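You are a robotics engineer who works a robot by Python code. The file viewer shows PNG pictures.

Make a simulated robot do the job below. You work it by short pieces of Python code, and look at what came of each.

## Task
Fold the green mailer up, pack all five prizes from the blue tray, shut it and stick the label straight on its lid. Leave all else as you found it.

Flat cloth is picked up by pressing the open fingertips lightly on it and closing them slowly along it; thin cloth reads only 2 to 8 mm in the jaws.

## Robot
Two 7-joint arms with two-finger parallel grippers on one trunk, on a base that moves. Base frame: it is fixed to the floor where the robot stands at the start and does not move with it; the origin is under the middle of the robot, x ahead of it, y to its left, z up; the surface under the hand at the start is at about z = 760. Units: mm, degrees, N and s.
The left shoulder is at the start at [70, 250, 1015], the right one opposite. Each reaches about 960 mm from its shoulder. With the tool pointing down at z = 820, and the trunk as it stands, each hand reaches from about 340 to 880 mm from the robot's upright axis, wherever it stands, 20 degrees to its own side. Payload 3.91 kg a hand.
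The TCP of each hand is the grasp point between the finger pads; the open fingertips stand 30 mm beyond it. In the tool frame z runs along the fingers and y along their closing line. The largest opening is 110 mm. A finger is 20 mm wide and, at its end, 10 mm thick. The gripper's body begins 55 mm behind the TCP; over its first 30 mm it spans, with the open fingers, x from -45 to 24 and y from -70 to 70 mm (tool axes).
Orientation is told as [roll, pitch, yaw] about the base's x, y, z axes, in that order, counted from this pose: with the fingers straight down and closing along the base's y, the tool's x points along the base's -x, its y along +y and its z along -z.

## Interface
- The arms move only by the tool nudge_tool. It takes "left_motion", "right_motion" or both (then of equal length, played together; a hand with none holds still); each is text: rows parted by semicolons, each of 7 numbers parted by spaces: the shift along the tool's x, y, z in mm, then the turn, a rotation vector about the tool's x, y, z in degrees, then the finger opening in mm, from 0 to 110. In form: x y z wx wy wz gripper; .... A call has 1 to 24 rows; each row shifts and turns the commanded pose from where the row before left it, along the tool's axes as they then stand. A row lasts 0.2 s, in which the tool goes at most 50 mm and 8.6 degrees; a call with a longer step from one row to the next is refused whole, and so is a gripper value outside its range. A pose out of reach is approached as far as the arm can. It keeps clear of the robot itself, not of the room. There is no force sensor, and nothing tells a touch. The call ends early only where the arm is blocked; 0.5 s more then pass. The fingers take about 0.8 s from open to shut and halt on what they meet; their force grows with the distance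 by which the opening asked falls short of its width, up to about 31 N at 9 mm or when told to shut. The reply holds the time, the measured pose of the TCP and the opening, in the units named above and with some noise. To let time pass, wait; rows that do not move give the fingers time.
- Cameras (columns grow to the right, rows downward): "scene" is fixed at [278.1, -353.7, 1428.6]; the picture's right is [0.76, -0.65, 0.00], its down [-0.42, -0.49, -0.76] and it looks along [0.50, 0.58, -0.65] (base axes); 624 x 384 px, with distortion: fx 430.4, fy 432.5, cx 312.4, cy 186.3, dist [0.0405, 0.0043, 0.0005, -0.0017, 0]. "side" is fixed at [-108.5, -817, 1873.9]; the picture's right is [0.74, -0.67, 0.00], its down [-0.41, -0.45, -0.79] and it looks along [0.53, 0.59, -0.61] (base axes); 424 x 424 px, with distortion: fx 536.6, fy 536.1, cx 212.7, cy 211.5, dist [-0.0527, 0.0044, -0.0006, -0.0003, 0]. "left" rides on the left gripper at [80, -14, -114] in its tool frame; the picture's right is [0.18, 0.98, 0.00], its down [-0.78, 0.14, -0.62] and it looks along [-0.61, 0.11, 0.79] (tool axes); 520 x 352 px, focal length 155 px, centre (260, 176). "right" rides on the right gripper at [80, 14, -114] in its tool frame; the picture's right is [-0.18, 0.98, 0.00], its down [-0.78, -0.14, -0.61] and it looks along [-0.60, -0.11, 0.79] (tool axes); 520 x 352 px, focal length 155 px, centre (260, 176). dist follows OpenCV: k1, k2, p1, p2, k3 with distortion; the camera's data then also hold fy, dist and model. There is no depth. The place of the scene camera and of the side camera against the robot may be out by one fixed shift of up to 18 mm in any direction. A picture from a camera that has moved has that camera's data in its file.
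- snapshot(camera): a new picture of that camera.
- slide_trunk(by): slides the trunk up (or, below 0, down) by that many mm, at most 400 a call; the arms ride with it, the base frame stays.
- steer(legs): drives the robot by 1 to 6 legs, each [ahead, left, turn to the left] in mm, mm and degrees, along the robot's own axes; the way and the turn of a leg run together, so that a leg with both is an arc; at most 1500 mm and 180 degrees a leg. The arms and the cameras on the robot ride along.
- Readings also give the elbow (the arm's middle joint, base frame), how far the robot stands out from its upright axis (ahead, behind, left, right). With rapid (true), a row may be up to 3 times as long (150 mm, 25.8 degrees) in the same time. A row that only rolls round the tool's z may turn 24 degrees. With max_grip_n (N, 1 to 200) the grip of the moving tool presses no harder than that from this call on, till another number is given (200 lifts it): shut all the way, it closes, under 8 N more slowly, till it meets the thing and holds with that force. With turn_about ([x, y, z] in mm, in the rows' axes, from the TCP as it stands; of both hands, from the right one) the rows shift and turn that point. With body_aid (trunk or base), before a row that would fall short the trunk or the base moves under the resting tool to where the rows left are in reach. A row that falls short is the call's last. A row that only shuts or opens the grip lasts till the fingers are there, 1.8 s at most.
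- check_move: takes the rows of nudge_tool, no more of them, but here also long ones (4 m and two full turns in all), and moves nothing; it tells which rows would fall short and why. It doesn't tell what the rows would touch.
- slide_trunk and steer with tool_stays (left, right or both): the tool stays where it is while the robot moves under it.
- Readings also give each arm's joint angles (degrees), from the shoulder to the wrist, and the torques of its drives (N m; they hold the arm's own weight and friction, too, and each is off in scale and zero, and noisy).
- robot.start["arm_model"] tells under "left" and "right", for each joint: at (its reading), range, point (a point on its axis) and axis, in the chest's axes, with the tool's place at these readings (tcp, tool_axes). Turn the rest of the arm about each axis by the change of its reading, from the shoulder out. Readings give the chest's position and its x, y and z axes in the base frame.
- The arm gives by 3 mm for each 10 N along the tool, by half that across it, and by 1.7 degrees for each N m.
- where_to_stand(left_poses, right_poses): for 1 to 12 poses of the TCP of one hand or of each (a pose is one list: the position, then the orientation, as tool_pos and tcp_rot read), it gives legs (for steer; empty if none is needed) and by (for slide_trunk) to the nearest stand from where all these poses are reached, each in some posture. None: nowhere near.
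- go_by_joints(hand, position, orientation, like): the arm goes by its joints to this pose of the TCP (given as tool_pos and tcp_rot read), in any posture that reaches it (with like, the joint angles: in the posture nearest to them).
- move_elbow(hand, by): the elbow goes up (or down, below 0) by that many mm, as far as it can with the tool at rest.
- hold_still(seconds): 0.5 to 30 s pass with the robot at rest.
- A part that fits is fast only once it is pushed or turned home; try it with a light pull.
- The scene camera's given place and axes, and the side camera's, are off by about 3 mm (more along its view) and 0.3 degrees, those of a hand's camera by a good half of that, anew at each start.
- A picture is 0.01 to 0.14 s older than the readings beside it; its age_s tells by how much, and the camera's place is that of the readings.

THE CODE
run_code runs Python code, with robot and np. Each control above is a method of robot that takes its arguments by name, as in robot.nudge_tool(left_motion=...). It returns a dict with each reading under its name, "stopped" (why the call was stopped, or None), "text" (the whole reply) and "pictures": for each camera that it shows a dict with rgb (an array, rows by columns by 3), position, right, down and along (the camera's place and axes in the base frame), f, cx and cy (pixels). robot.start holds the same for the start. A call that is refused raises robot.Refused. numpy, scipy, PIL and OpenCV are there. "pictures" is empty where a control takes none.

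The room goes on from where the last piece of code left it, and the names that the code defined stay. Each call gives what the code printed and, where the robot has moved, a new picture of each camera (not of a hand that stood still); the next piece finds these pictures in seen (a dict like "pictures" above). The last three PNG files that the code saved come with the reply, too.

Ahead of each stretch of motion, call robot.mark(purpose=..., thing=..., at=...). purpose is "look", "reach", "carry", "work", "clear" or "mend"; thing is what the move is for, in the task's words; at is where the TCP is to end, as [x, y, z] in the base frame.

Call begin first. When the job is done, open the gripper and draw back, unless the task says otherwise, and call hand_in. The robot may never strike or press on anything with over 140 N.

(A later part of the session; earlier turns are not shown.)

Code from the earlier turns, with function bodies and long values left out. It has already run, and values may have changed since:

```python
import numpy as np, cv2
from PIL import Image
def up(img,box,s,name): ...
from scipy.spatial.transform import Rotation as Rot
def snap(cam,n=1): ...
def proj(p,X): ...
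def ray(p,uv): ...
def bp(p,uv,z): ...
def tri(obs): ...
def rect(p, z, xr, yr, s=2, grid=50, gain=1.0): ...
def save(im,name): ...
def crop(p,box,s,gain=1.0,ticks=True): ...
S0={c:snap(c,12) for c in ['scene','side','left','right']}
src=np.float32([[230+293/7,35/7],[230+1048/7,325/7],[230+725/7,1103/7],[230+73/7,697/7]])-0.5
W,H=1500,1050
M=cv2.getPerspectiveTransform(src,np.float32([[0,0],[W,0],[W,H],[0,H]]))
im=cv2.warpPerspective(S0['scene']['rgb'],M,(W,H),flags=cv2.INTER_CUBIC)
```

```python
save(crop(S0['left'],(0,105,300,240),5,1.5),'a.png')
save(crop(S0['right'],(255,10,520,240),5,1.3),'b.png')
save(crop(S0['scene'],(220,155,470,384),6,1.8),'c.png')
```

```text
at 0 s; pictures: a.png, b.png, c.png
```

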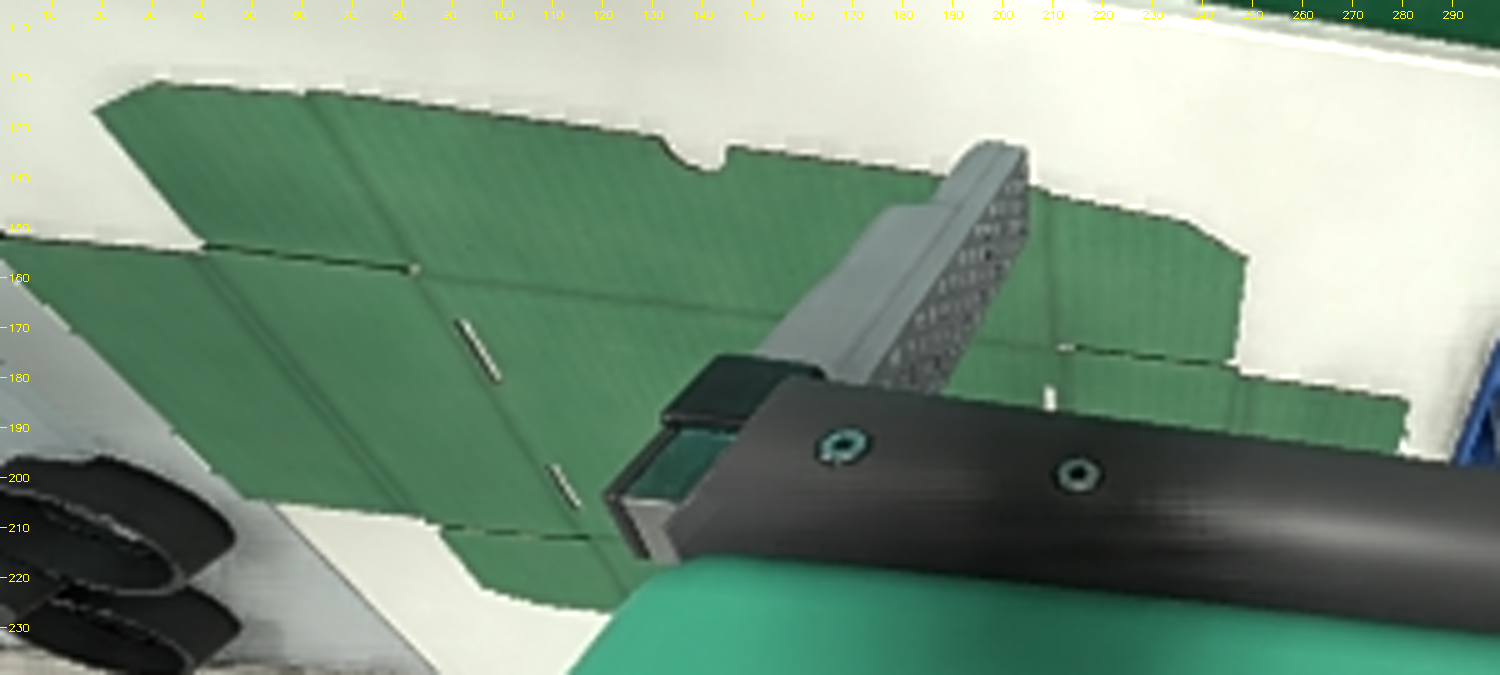

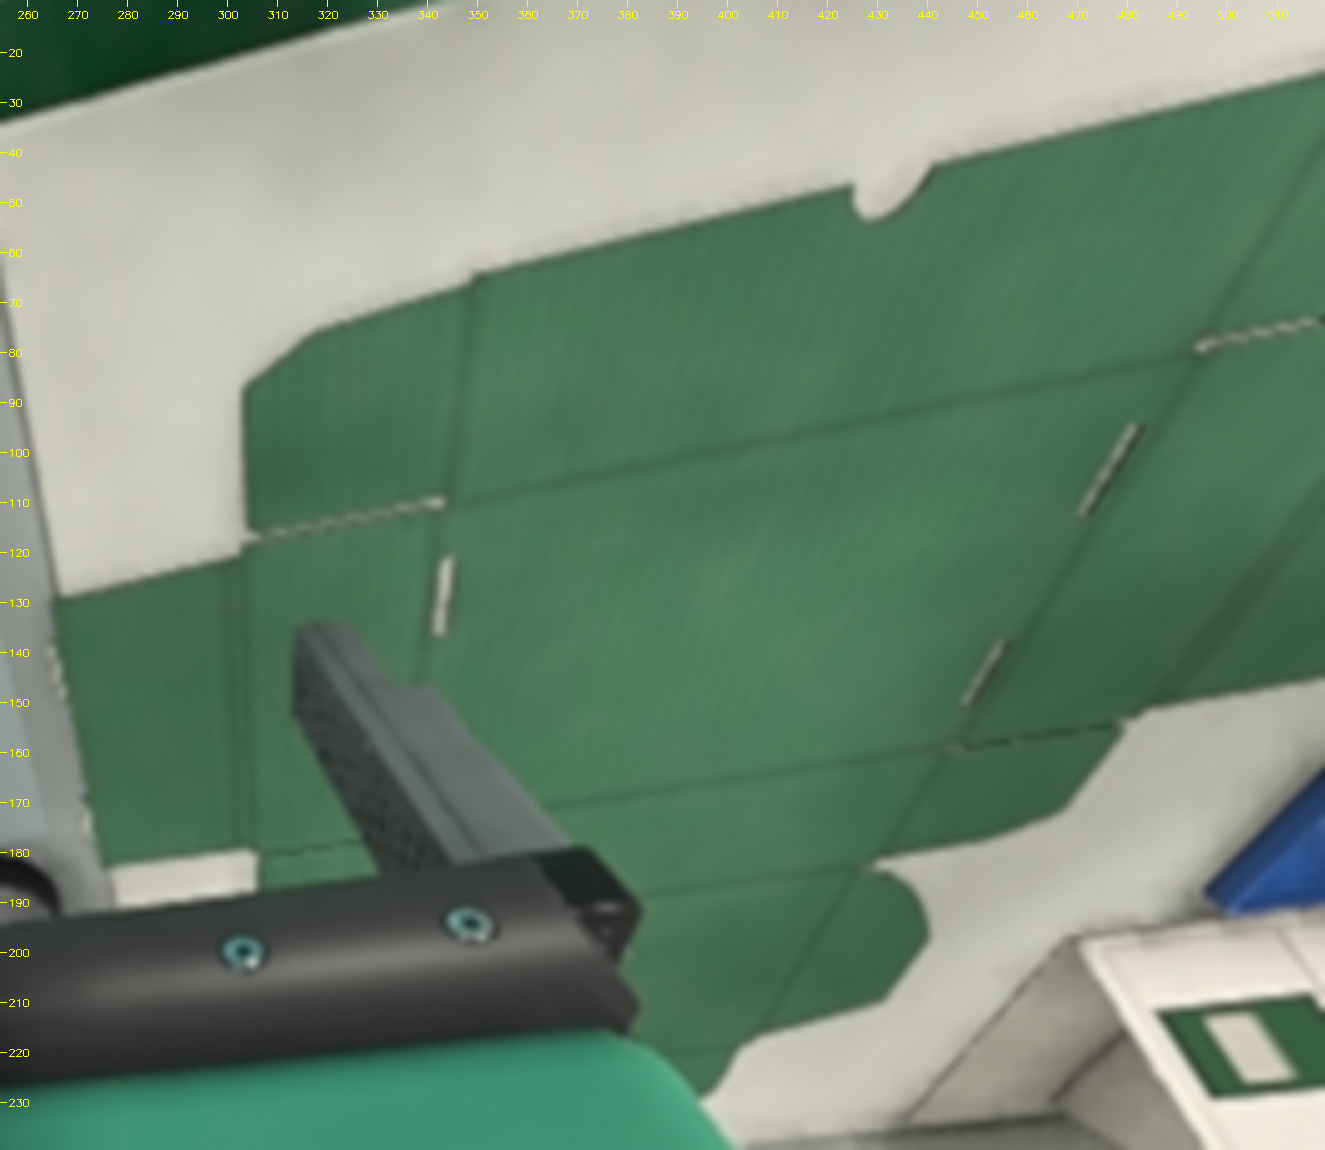

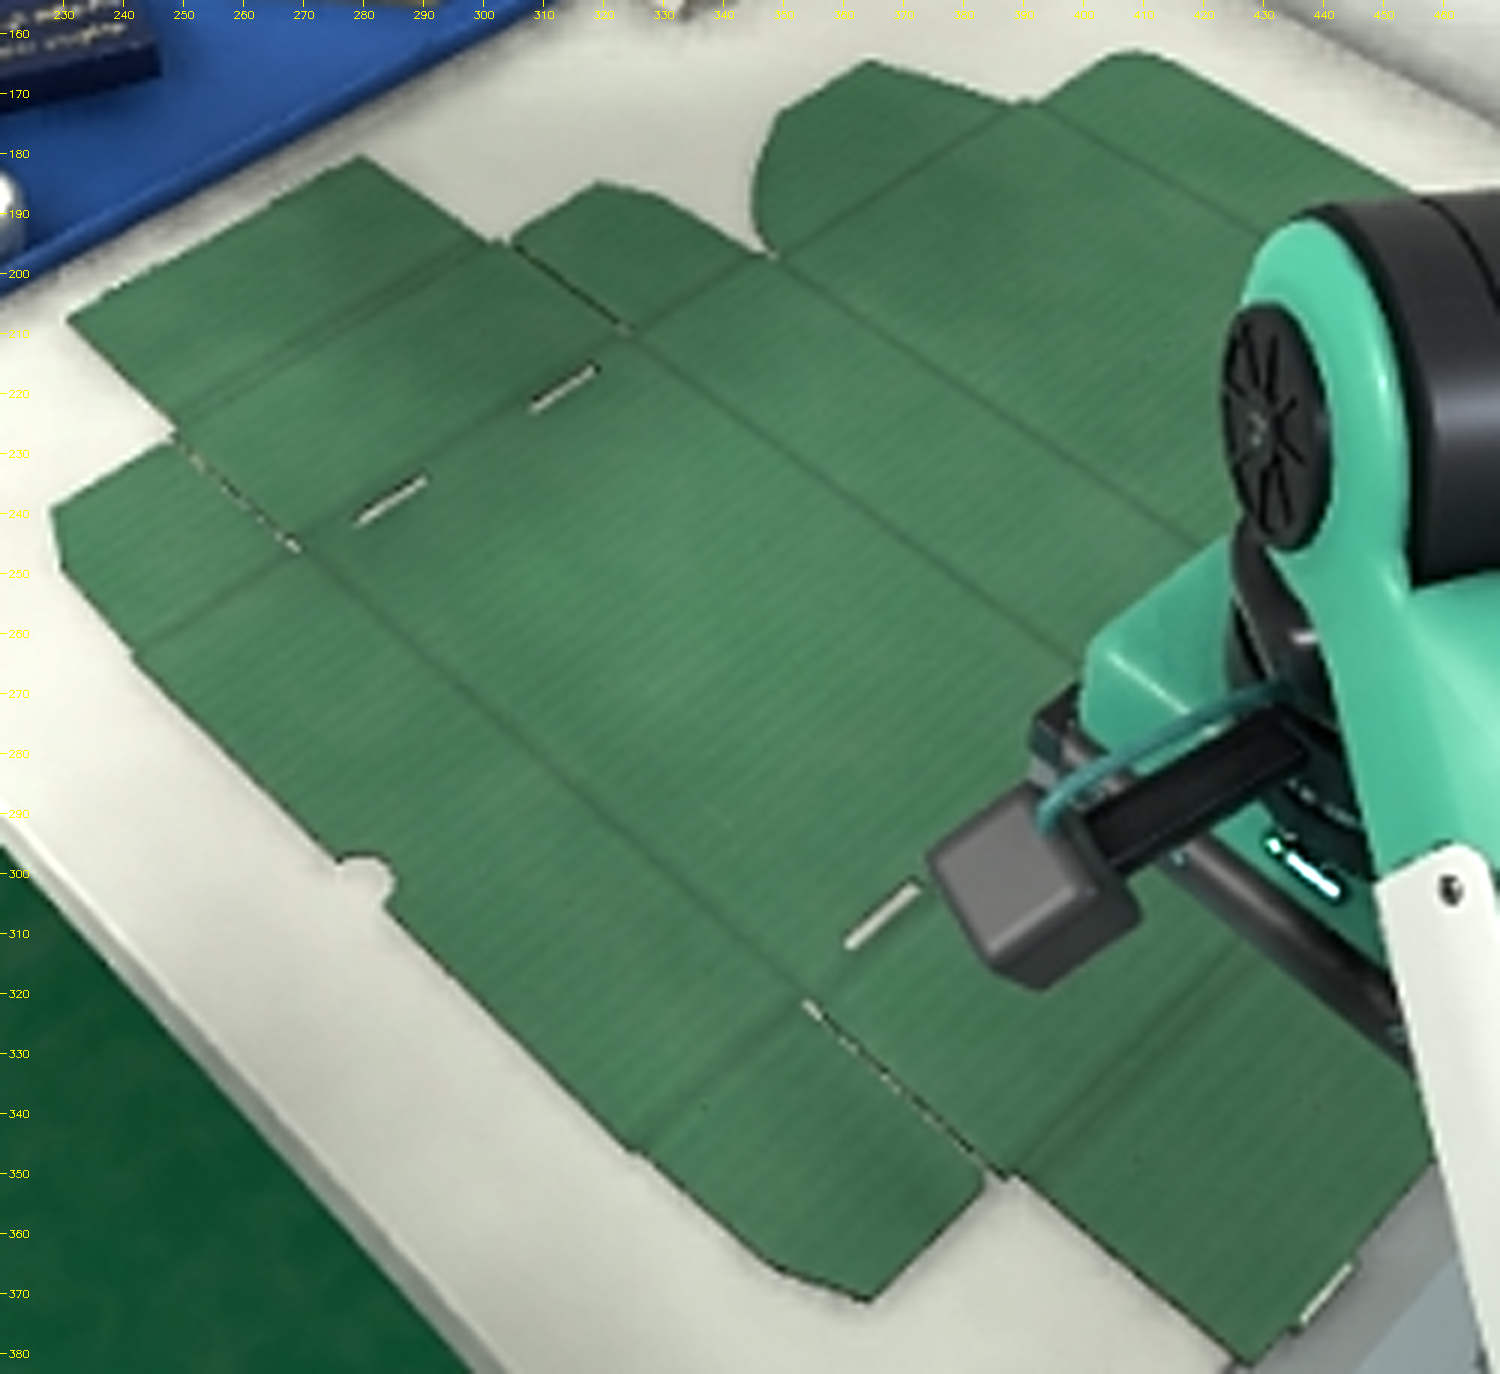

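```python
def cv(c,X,Y):
    o={'left':(0,105,5),'right':(255,10,5),'scene':(220,155,6)}[c]
    return np.array([X/o[2]-.5+o[0],Y/o[2]-.5+o[1]])
F={'A':dict(left=(461,320),right=(447,557),scene=(848,946)),
'B':dict(left=(498,380),right=(439,635),scene=(916,887)),
'C':dict(left=(416,270),right=(443,502),scene=(806,1001)),
'D':dict(left=(1060,346),right=(1196,347),scene=(297,549)),
'E':dict(left=(1049,388),right=(1134,425),scene=(358,523)),
'F':dict(left=(659,137),right=(852,185),scene=(385,908)),
'G':dict(left=(729,146),right=(934,165),scene=(335,860)),
'H':dict(left=(94,111),right=(243,388),scene=(868,1302)),
'I':dict(left=(157,82),right=(317,331),scene=(775,1268)),
'J':dict(right=(57,598),scene=(1250,1365)),
'K':dict(left=(1248,258),scene=(50,510)),
'L':dict(left=(1188,222),scene=(62,570)),
'M':dict(left=(247,498),right=(105,866)),
'Lin_f':dict(left=(1408,399),scene=(67,319)),
'Lslot2a':dict(right=(1001,643),scene=(532,410)),
'Lslot2b':dict(right=(965,704),scene=(596,368)),
'LBear':dict(right=(1066,808),scene=(600,182)),
'Ldust':dict(right=(886,1000),scene=(868,60)),
'Ldust0':dict(right=(874,866),scene=(775,258)),
'FRstep':dict(left=(306,92),right=(472,275),scene=(635,1155)),
'Rin_f':dict(left=(205,247),right=(245,540),scene=(995,1178)),
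}
for k,f in F.items():
    s=k+' '
    if 'left' in f and 'right' in f:
        X,e=tri([(S0[c],cv(c,*f[c])) for c in ('left','right')]); s+='LR %s %s'%(X.round(1),e)
    for c in f: s+=' %s %s'%(c,bp(S0[c],cv(c,*f[c]),762)[:2].round(1))
    print(s)
```

```text
A LR [637.5 -77.  761.3] [array([-0.1, -0.5]), array([0.2, 0.5])] left [638.1 -76.5] right [636.2 -77.8] scene [631.5 -73.9]
B LR [669.6 -76.  761.8] [array([-0. , -0.3]), array([0.1, 0.3])] left [670.1 -75.9] right [668.9 -76.4] scene [661.8 -73. ]
C LR [615.  -82.3 762. ] [array([ 0. , -0.1]), array([0. , 0.1])] left [615.2 -82.3] right [614.9 -82.3] scene [609.2 -78.8]
D LR [610.6 161.5 757.8] [array([-0. , -0.4]), array([0.1, 0.5])] left [608.2 162.6] right [608.4 155.5] scene [599.5 158.4]
E LR [633.9 156.7 758.5] [array([-0. , -0.5]), array([0.3, 0.6])] left [632.3 157.7] right [631.3 151.2] scene [622.5 154.3]
F LR [542.6  26.  760. ] [array([0.1, 0.3]), array([-0.1, -0.3])] left [541.   27.6] right [542.8  24.6] scene [535.3  25.8]
G LR [542.1  48.5 759.2] [array([0.1, 0.2]), array([-0.1, -0.2])] left [540.1  50.4] right [542.1  46.3] scene [534.1  49.2]
H LR [ 564.  -155.   763.5] [array([-0.1, -0.1]), array([0. , 0.1])] left [ 565.2 -157.2] right [ 564.1 -154.7] scene [ 559.  -152.3]
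I LR [ 551.4 -130.6  761.1] [array([0.3, 0.4]), array([-0.1, -0.3])] left [ 550.3 -129.3] right [ 551.8 -130.7] scene [ 546.7 -129.8]
J  right [ 625.4 -228.6] scene [ 622.4 -227.6]
K  left [552.3 233.9] scene [545.1 228.9]
L  left [541.1 209.9] scene [533.5 202.8]
M LR [ 769.  -226.   763.9] [array([-0. , -0.7]), array([0.2, 0.6])] left [ 774.5 -230.8] right [ 768.6 -226.4]
Lin_f  left [610.6 312.8] scene [601.8 307.6]
Lslot2a  right [713.9 152.6] scene [703.6 156.9]
Lslot2b  right [742.9 153.6] scene [735.5 158.1]
LBear  right [814.1 232.2] scene [806.8 236.9]
Ldust  right [954.1 216.2] scene [946.1 223. ]
Ldust0  right [838.1 159.2] scene [828.2 158.6]
FRstep LR [545.3 -83.1 761.8] [array([0., 0.]), array([-0.,  0.])] left [545.2 -82.9] right [545.3 -83.2] scene [539.7 -81.8]
Rin_f LR [ 616.4 -154.4  762.8] [array([-0.2, -0.5]), array([0.2, 0.5])] left [ 618.2 -155.8] right [ 615.8 -154.5] scene [ 610.3 -150.9]
at 0 s; pictures: none, as the robot has not moved
```

```python
save(np.hstack([crop(S0['left'],(130,0,330,110),4,2.0),crop(S0['right'],(150,0,350,110),4,1.5)]),'a.png')
save(np.hstack([crop(S0['scene'],(90,80,230,250),5,1.8),crop(S0['side'],(70,150,160,263),7.52,1.8)[:850]]),'b.png')
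save(crop(S0['side'],(180,240,360,424),5,1.6),'c.png')
for z in (0,100,200,300,400): print(z,bp(S0['left'],(222,9),z))
```

```text
0 [265.77312259  27.81511853   0.        ]
100 [278.86317237  47.39570143 100.        ]
200 [291.95322215  66.97628433 200.        ]
300 [305.04327193  86.55686722 300.        ]
400 [318.13332171 106.13745012 400.        ]
at 0 s; pictures: a.png, b.png, c.png
```

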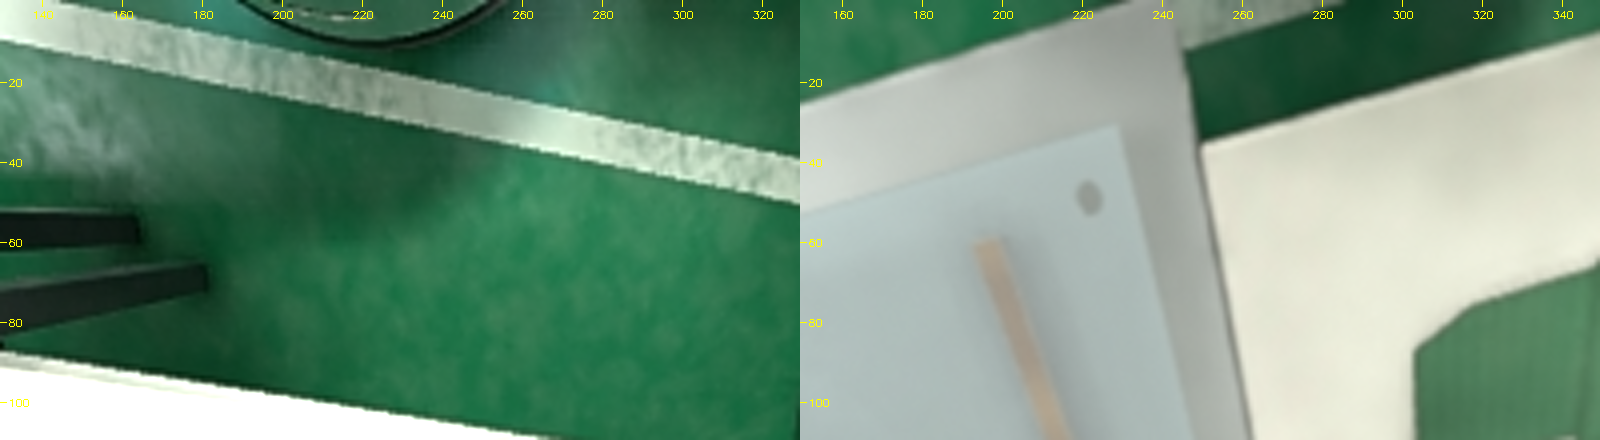

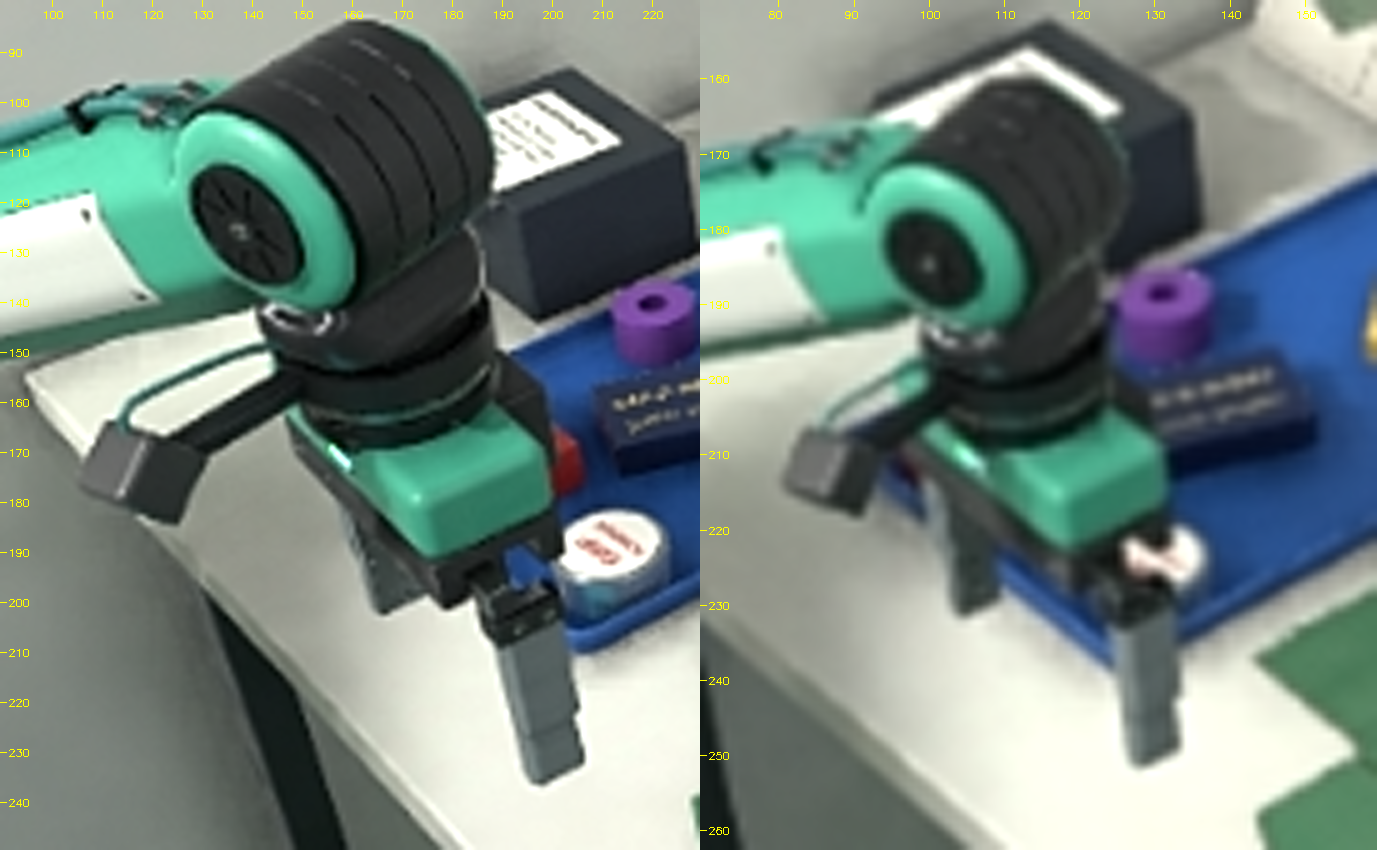

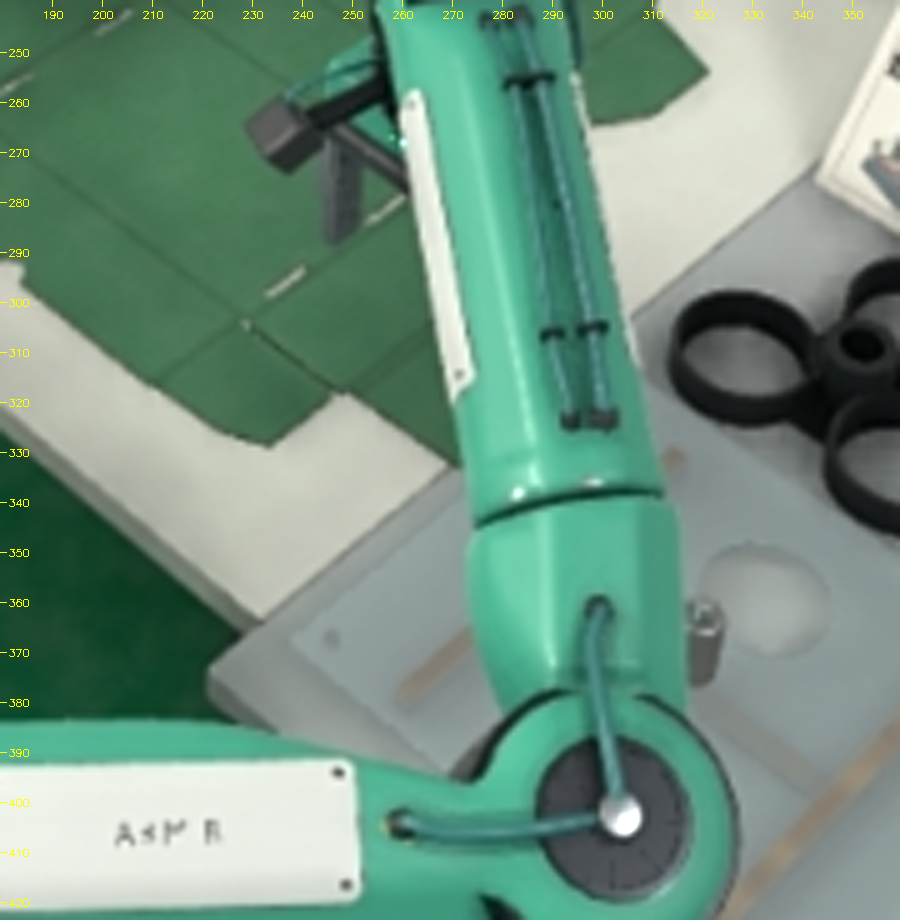

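```python
R0=np.diag([-1.,1,-1])
def rpy2R(r): return Rot.from_euler('xyz',r,degrees=True).as_matrix()@R0
def R2rpy(R): return Rot.from_matrix(R@R0.T).as_euler('xyz',degrees=True)
ST=dict(robot.start)
def pose(h,r=None):
    r=r or ST
    return np.array(r[h+'_tool_pos'],float),rpy2R(r[h+'_tcp_rot']),r[h+'_finger_gap']
def boxedges(lo,hi):
    c=np.array([[x,y,z] for x in (lo[0],hi[0]) for y in (lo[1],hi[1]) for z in (lo[2],hi[2])],float)
    return [(c[i],c[j]) for i in range(8) for j in range(i+1,8) if bin(i^j).count('1')==1]
def grip_edges(p,R,g,body=True):
    E=[]
    for s in (1,-1):
        E+=boxedges((-10,s*g/2,5),(10,s*(g/2+10),30))
        E+=boxedges((-10,s*g/2,-55),(10,s*(g/2+14),5))
    if body: E+=boxedges((-45,-70,-85),(24,70,-55))
    return [(p+R@a,p+R@b) for a,b in E]
def draw(im,p,box,s,E,col=(255,0,0)):
    for a,b in E:
        uv=proj(p,np.linspace(a,b,6)); 
        if (uv[:,0]<-5000).any(): continue
        q=(uv-np.array(box[:2])+.5)*s
        cv2.polylines(im,[np.round(q*16).astype(np.int32)],False,col,1,cv2.LINE_AA,4)
    return im
E=grip_edges(*pose('left'))
b=(100,120,400,260); save(draw(crop(S0['left'],b,5,1.4),S0['left'],b,5,E),'a.png')
b=(130,140,230,250);b2=(80,190,160,263)
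save(np.hstack([draw(crop(S0['scene'],b,8,1.8),S0['scene'],b,8,E)[:876],draw(crop(S0['side'],b2,12,1.8),S0['side'],b2,12,E)]),'b.png')
E=grip_edges(*pose('right'))
b=(120,120,420,260); save(draw(crop(S0['right'],b,5,1.4),S0['right'],b,5,E),'c.png')
```

```text
at 0 s; pictures: a.png, b.png, c.png
```

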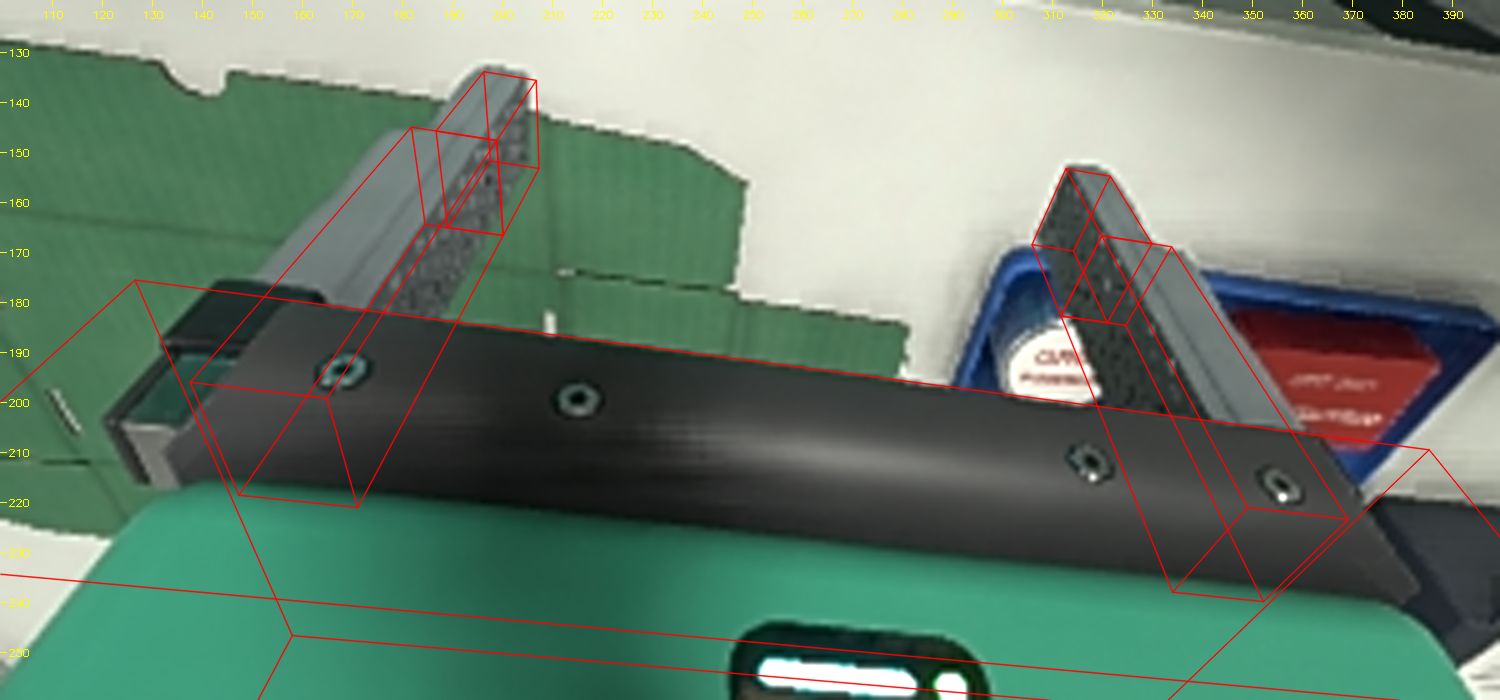

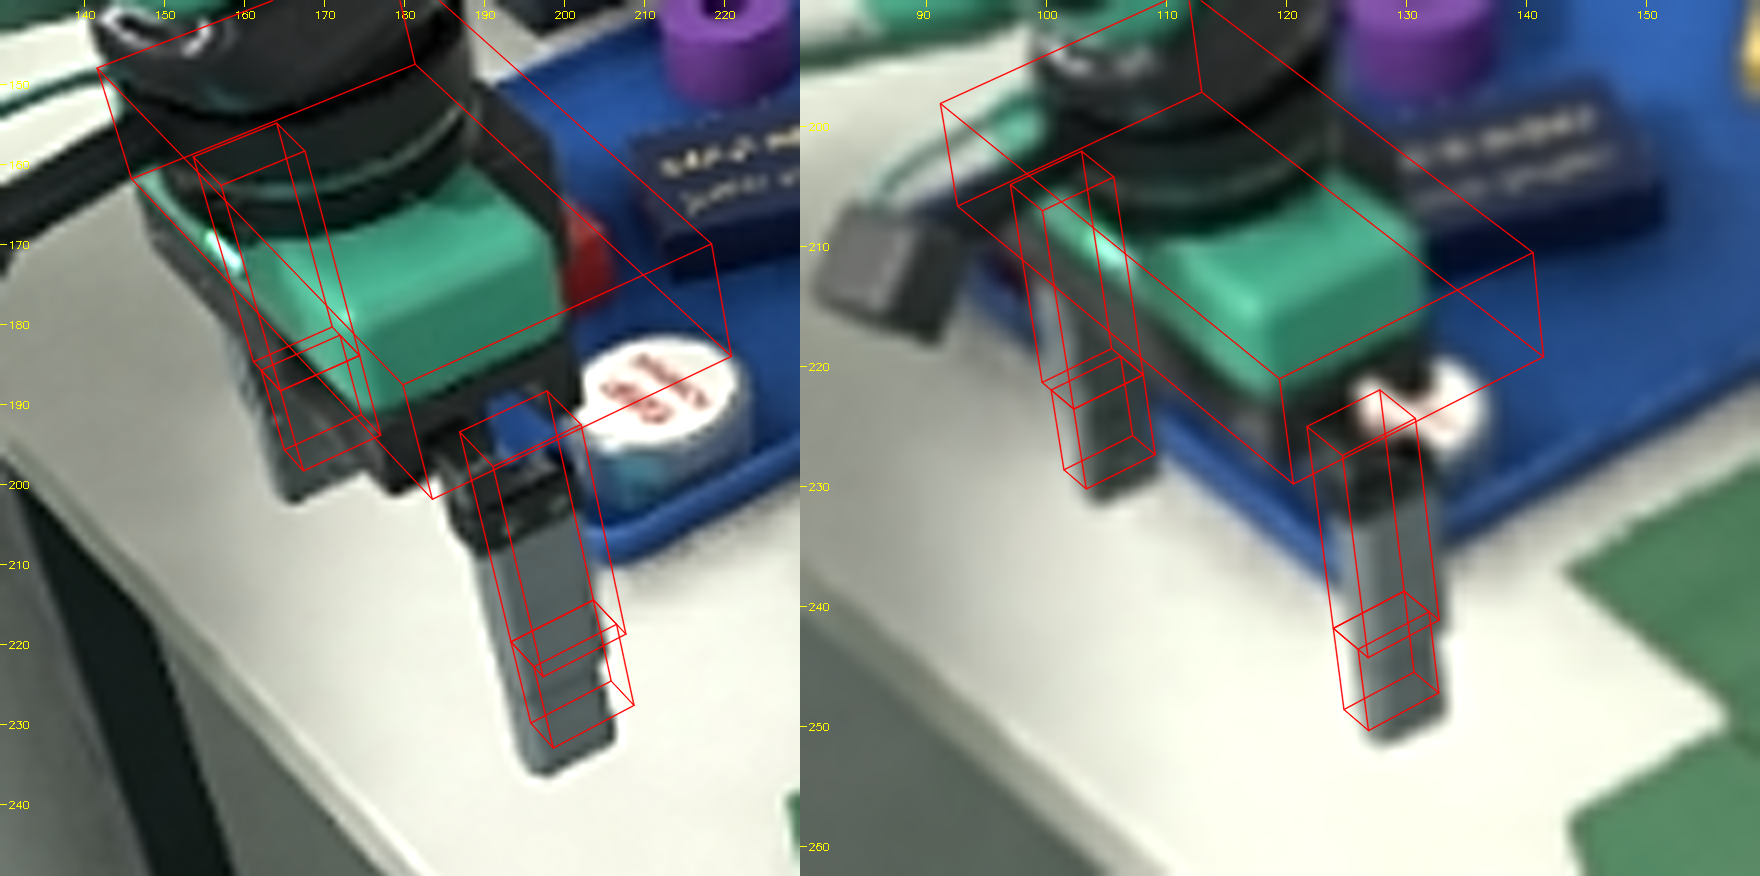

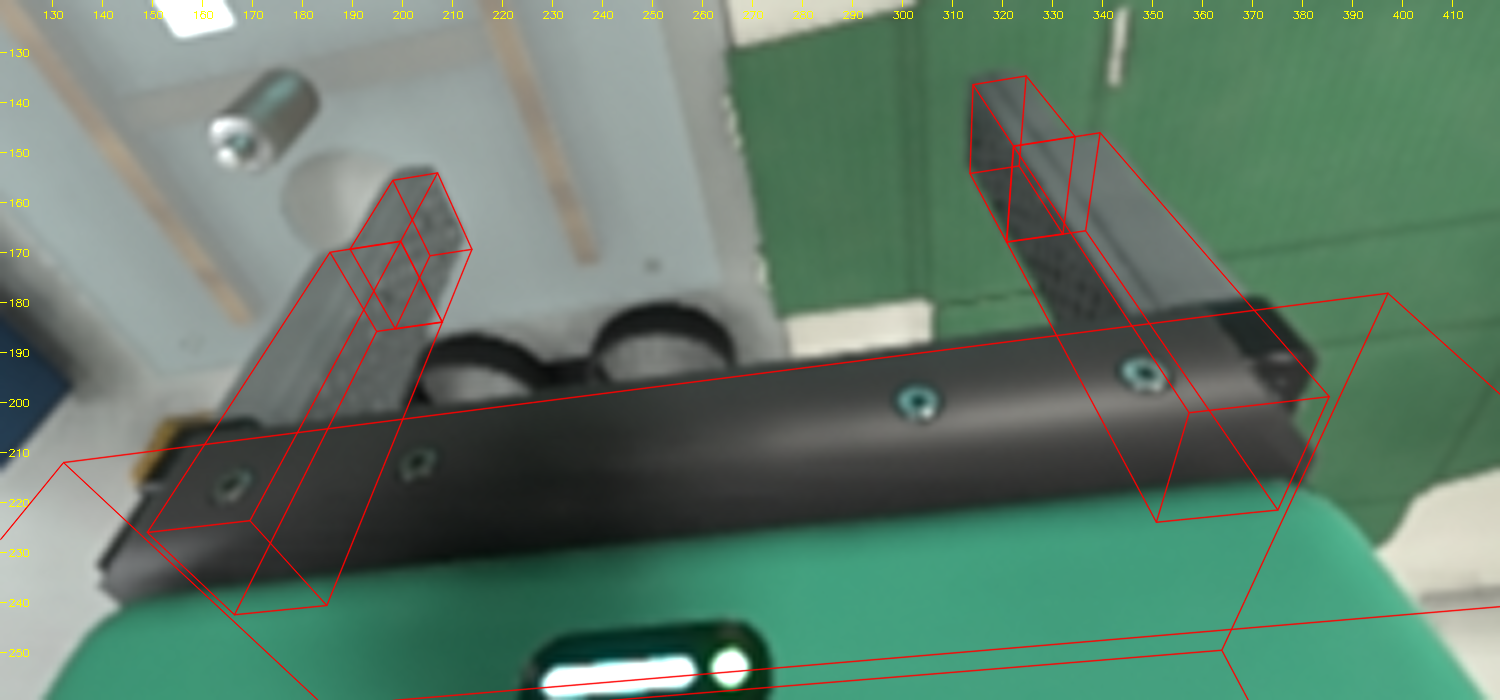

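```python
save(crop(S0['side'],(135,195,330,340),8,1.7),'a.png')
```

```text
at 0 s; pictures: a.png
```

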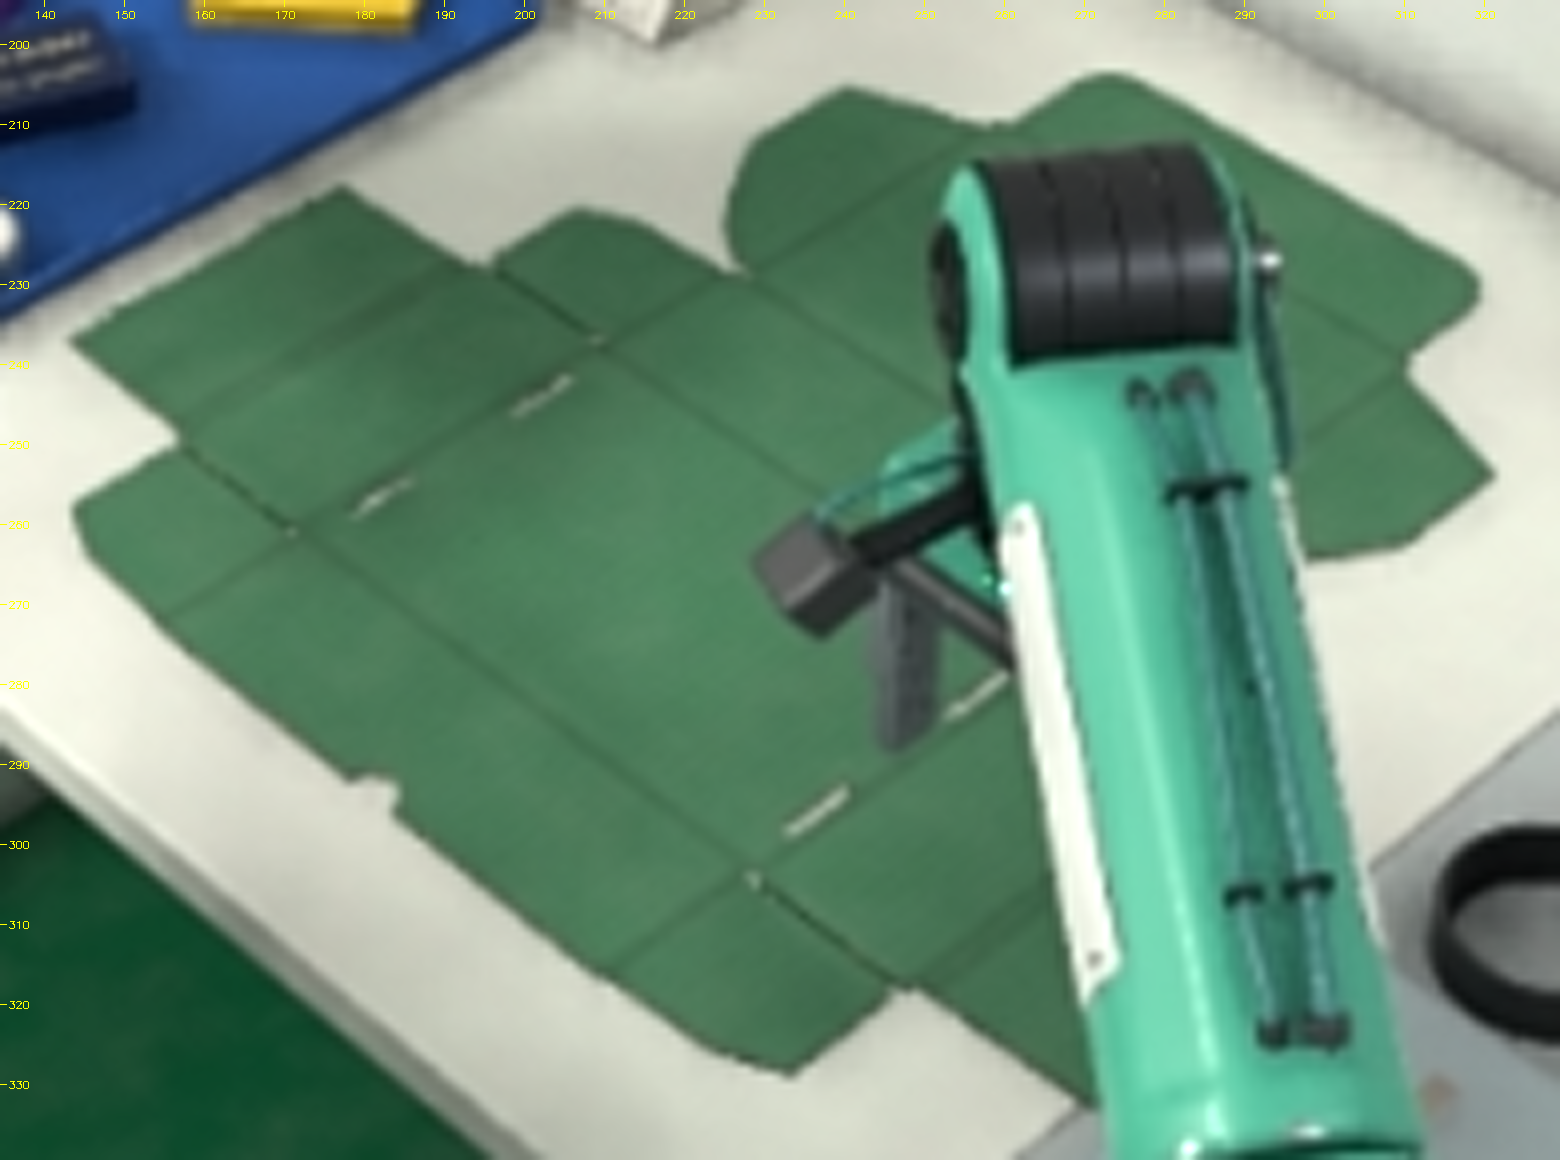

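```python
from scipy.optimize import least_squares
sd=dict(A=(787,835),B=(847,790),C=(752,879),D=(292,532),E=(355,517),F=(392,815),G=(347,781),H=(792,1078),I=(710,1050),K=(70,508),L=(85,552),Lin_f=(69,341),Lslot2a=(512,416),Lslot2b=(572,378),LBear=(580,207),Ldust=(848,86),Ldust0=(745,275),Rin_f=(905,990))
OBS=[]
for k,f in F.items():
    for c in f: OBS.append((k,c,cv(c,*f[c])))
for k,v in sd.items(): OBS.append((k,'side',np.array([v[0]/8-.5+135,v[1]/8-.5+195])))
keys=list(F)
cams=['scene','side','left','right']
def corr(p,d):
    q=dict(p); Rm=Rot.from_rotvec(np.radians(d[3:6])).as_matrix()
    q['position']=p['position']+d[:3]
    for a in ('right','down','along'): q[a]=Rm@p[a]
    return q
pl,Rl,_=pose('left'); pr,Rr,_=pose('right')
FO=[('scene',pl+Rl@[10,-65,30],(545/8-.5+130,778/8-.5+140)),('scene',pl+Rl@[-10,-65,30],(617/8-.5+130,742/8-.5+140)),('scene',pl+Rl@[10,55,30],(291/8-.5+130,505/8-.5+140)),
('side',pl+Rl@[10,-65,30],((1383-800)/12-.5+80,745/12-.5+190)),('side',pl+Rl@[-10,-65,30],((1449-800)/12-.5+80,716/12-.5+190)),('side',pl+Rl@[10,55,30],((1099-800)/12-.5+80,507/12-.5+190)),
('side',pr+Rr@[10,55,30],(893/8-.5+135,752/8-.5+195)),
('left',pl+Rl@[10,-55,30],(527/5-.5+100,73/5-.5+120)),('left',pl+Rl@[10,55,30],(1068/5-.5+100,164/5-.5+120)),
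('right',pr+Rr@[10,-55,30],(436/5-.5+120,168/5-.5+120)),('right',pr+Rr@[10,55,30],(972/5-.5+120,78/5-.5+120))]
def res(v):
    sh=v[:3]; D=v[3:27].reshape(4,6).copy(); z=v[27]; pts=v[28:].reshape(-1,2)
    r=list(sh/10)+list((D[:2,:3]/3).ravel())+list((D[:2,3:]/.3).ravel())+list((D[2:,:3]/1.5).ravel())+list((D[2:,3:]/.25).ravel())
    D[:2,:3]+=sh
    C={c:corr(S0[c],D[i]) for i,c in enumerate(cams)}
    for k,c,uv in OBS: r+=list((proj(C[c],[*pts[keys.index(k)],z])-uv)/.4)
    for c,X,uv in FO: r+=list((proj(C[c],X)-uv)/.6)
    return np.array(r)
v0=np.r_[np.zeros(27),761,np.array([bp(S0[list(F[k])[0]],cv(list(F[k])[0],*list(F[k].values())[0]),761)[:2] for k in keys]).ravel()]
sol=least_squares(res,v0,loss='soft_l1'); v=sol.x
D=v[3:27].reshape(4,6).copy(); D[:2,:3]+=v[:3]
print(D.round(2),v[27],np.sqrt(np.mean(sol.fun**2)))
CD={c:D[i] for i,c in enumerate(cams)}
PT=dict(zip(keys,v[28:].reshape(-1,2)))
for k in keys: print(k,PT[k].round(1))
C0={c:corr(S0[c],CD[c]) for c in cams}
a=rect(C0['scene'],v[27],(500,1100),(-260,340),2.4,gain=1.8); b=rect(C0['side'],v[27],(500,1100),(-260,340),2.4,gain=1.8)
save(a,'a.png'); save(b,'b.png')
```

```text
[[-0.96 -3.44  8.72  0.15 -0.04 -0.46]
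 [ 2.36  0.81  5.29  0.06  0.17  0.06]
 [ 2.05  0.27 -1.29  0.3   0.16  0.05]
 [ 0.21 -0.58  2.03  0.21 -0.    0.11]] 759.231900775244 0.7381102178204074
A [639.2 -73.8]
B [670.9 -72.8]
C [616.4 -79.3]
D [609.9 164.2]
E [633.1 159.5]
F [542.8  29.3]
G [542.1  52. ]
H [ 565.2 -153. ]
I [ 552.6 -128.4]
J [ 628.4 -229.2]
K [554.3 236. ]
L [543.  211.3]
M [ 773.2 -225.4]
Lin_f [612.9 315.8]
Lslot2a [716.4 161.1]
Lslot2b [747.7 162.7]
LBear [821.3 243.3]
Ldust [964.  227.4]
Ldust0 [843.2 163.9]
FRstep [546.1 -80.3]
Rin_f [ 618.2 -152. ]
at 0 s; pictures: a.png, b.png
```

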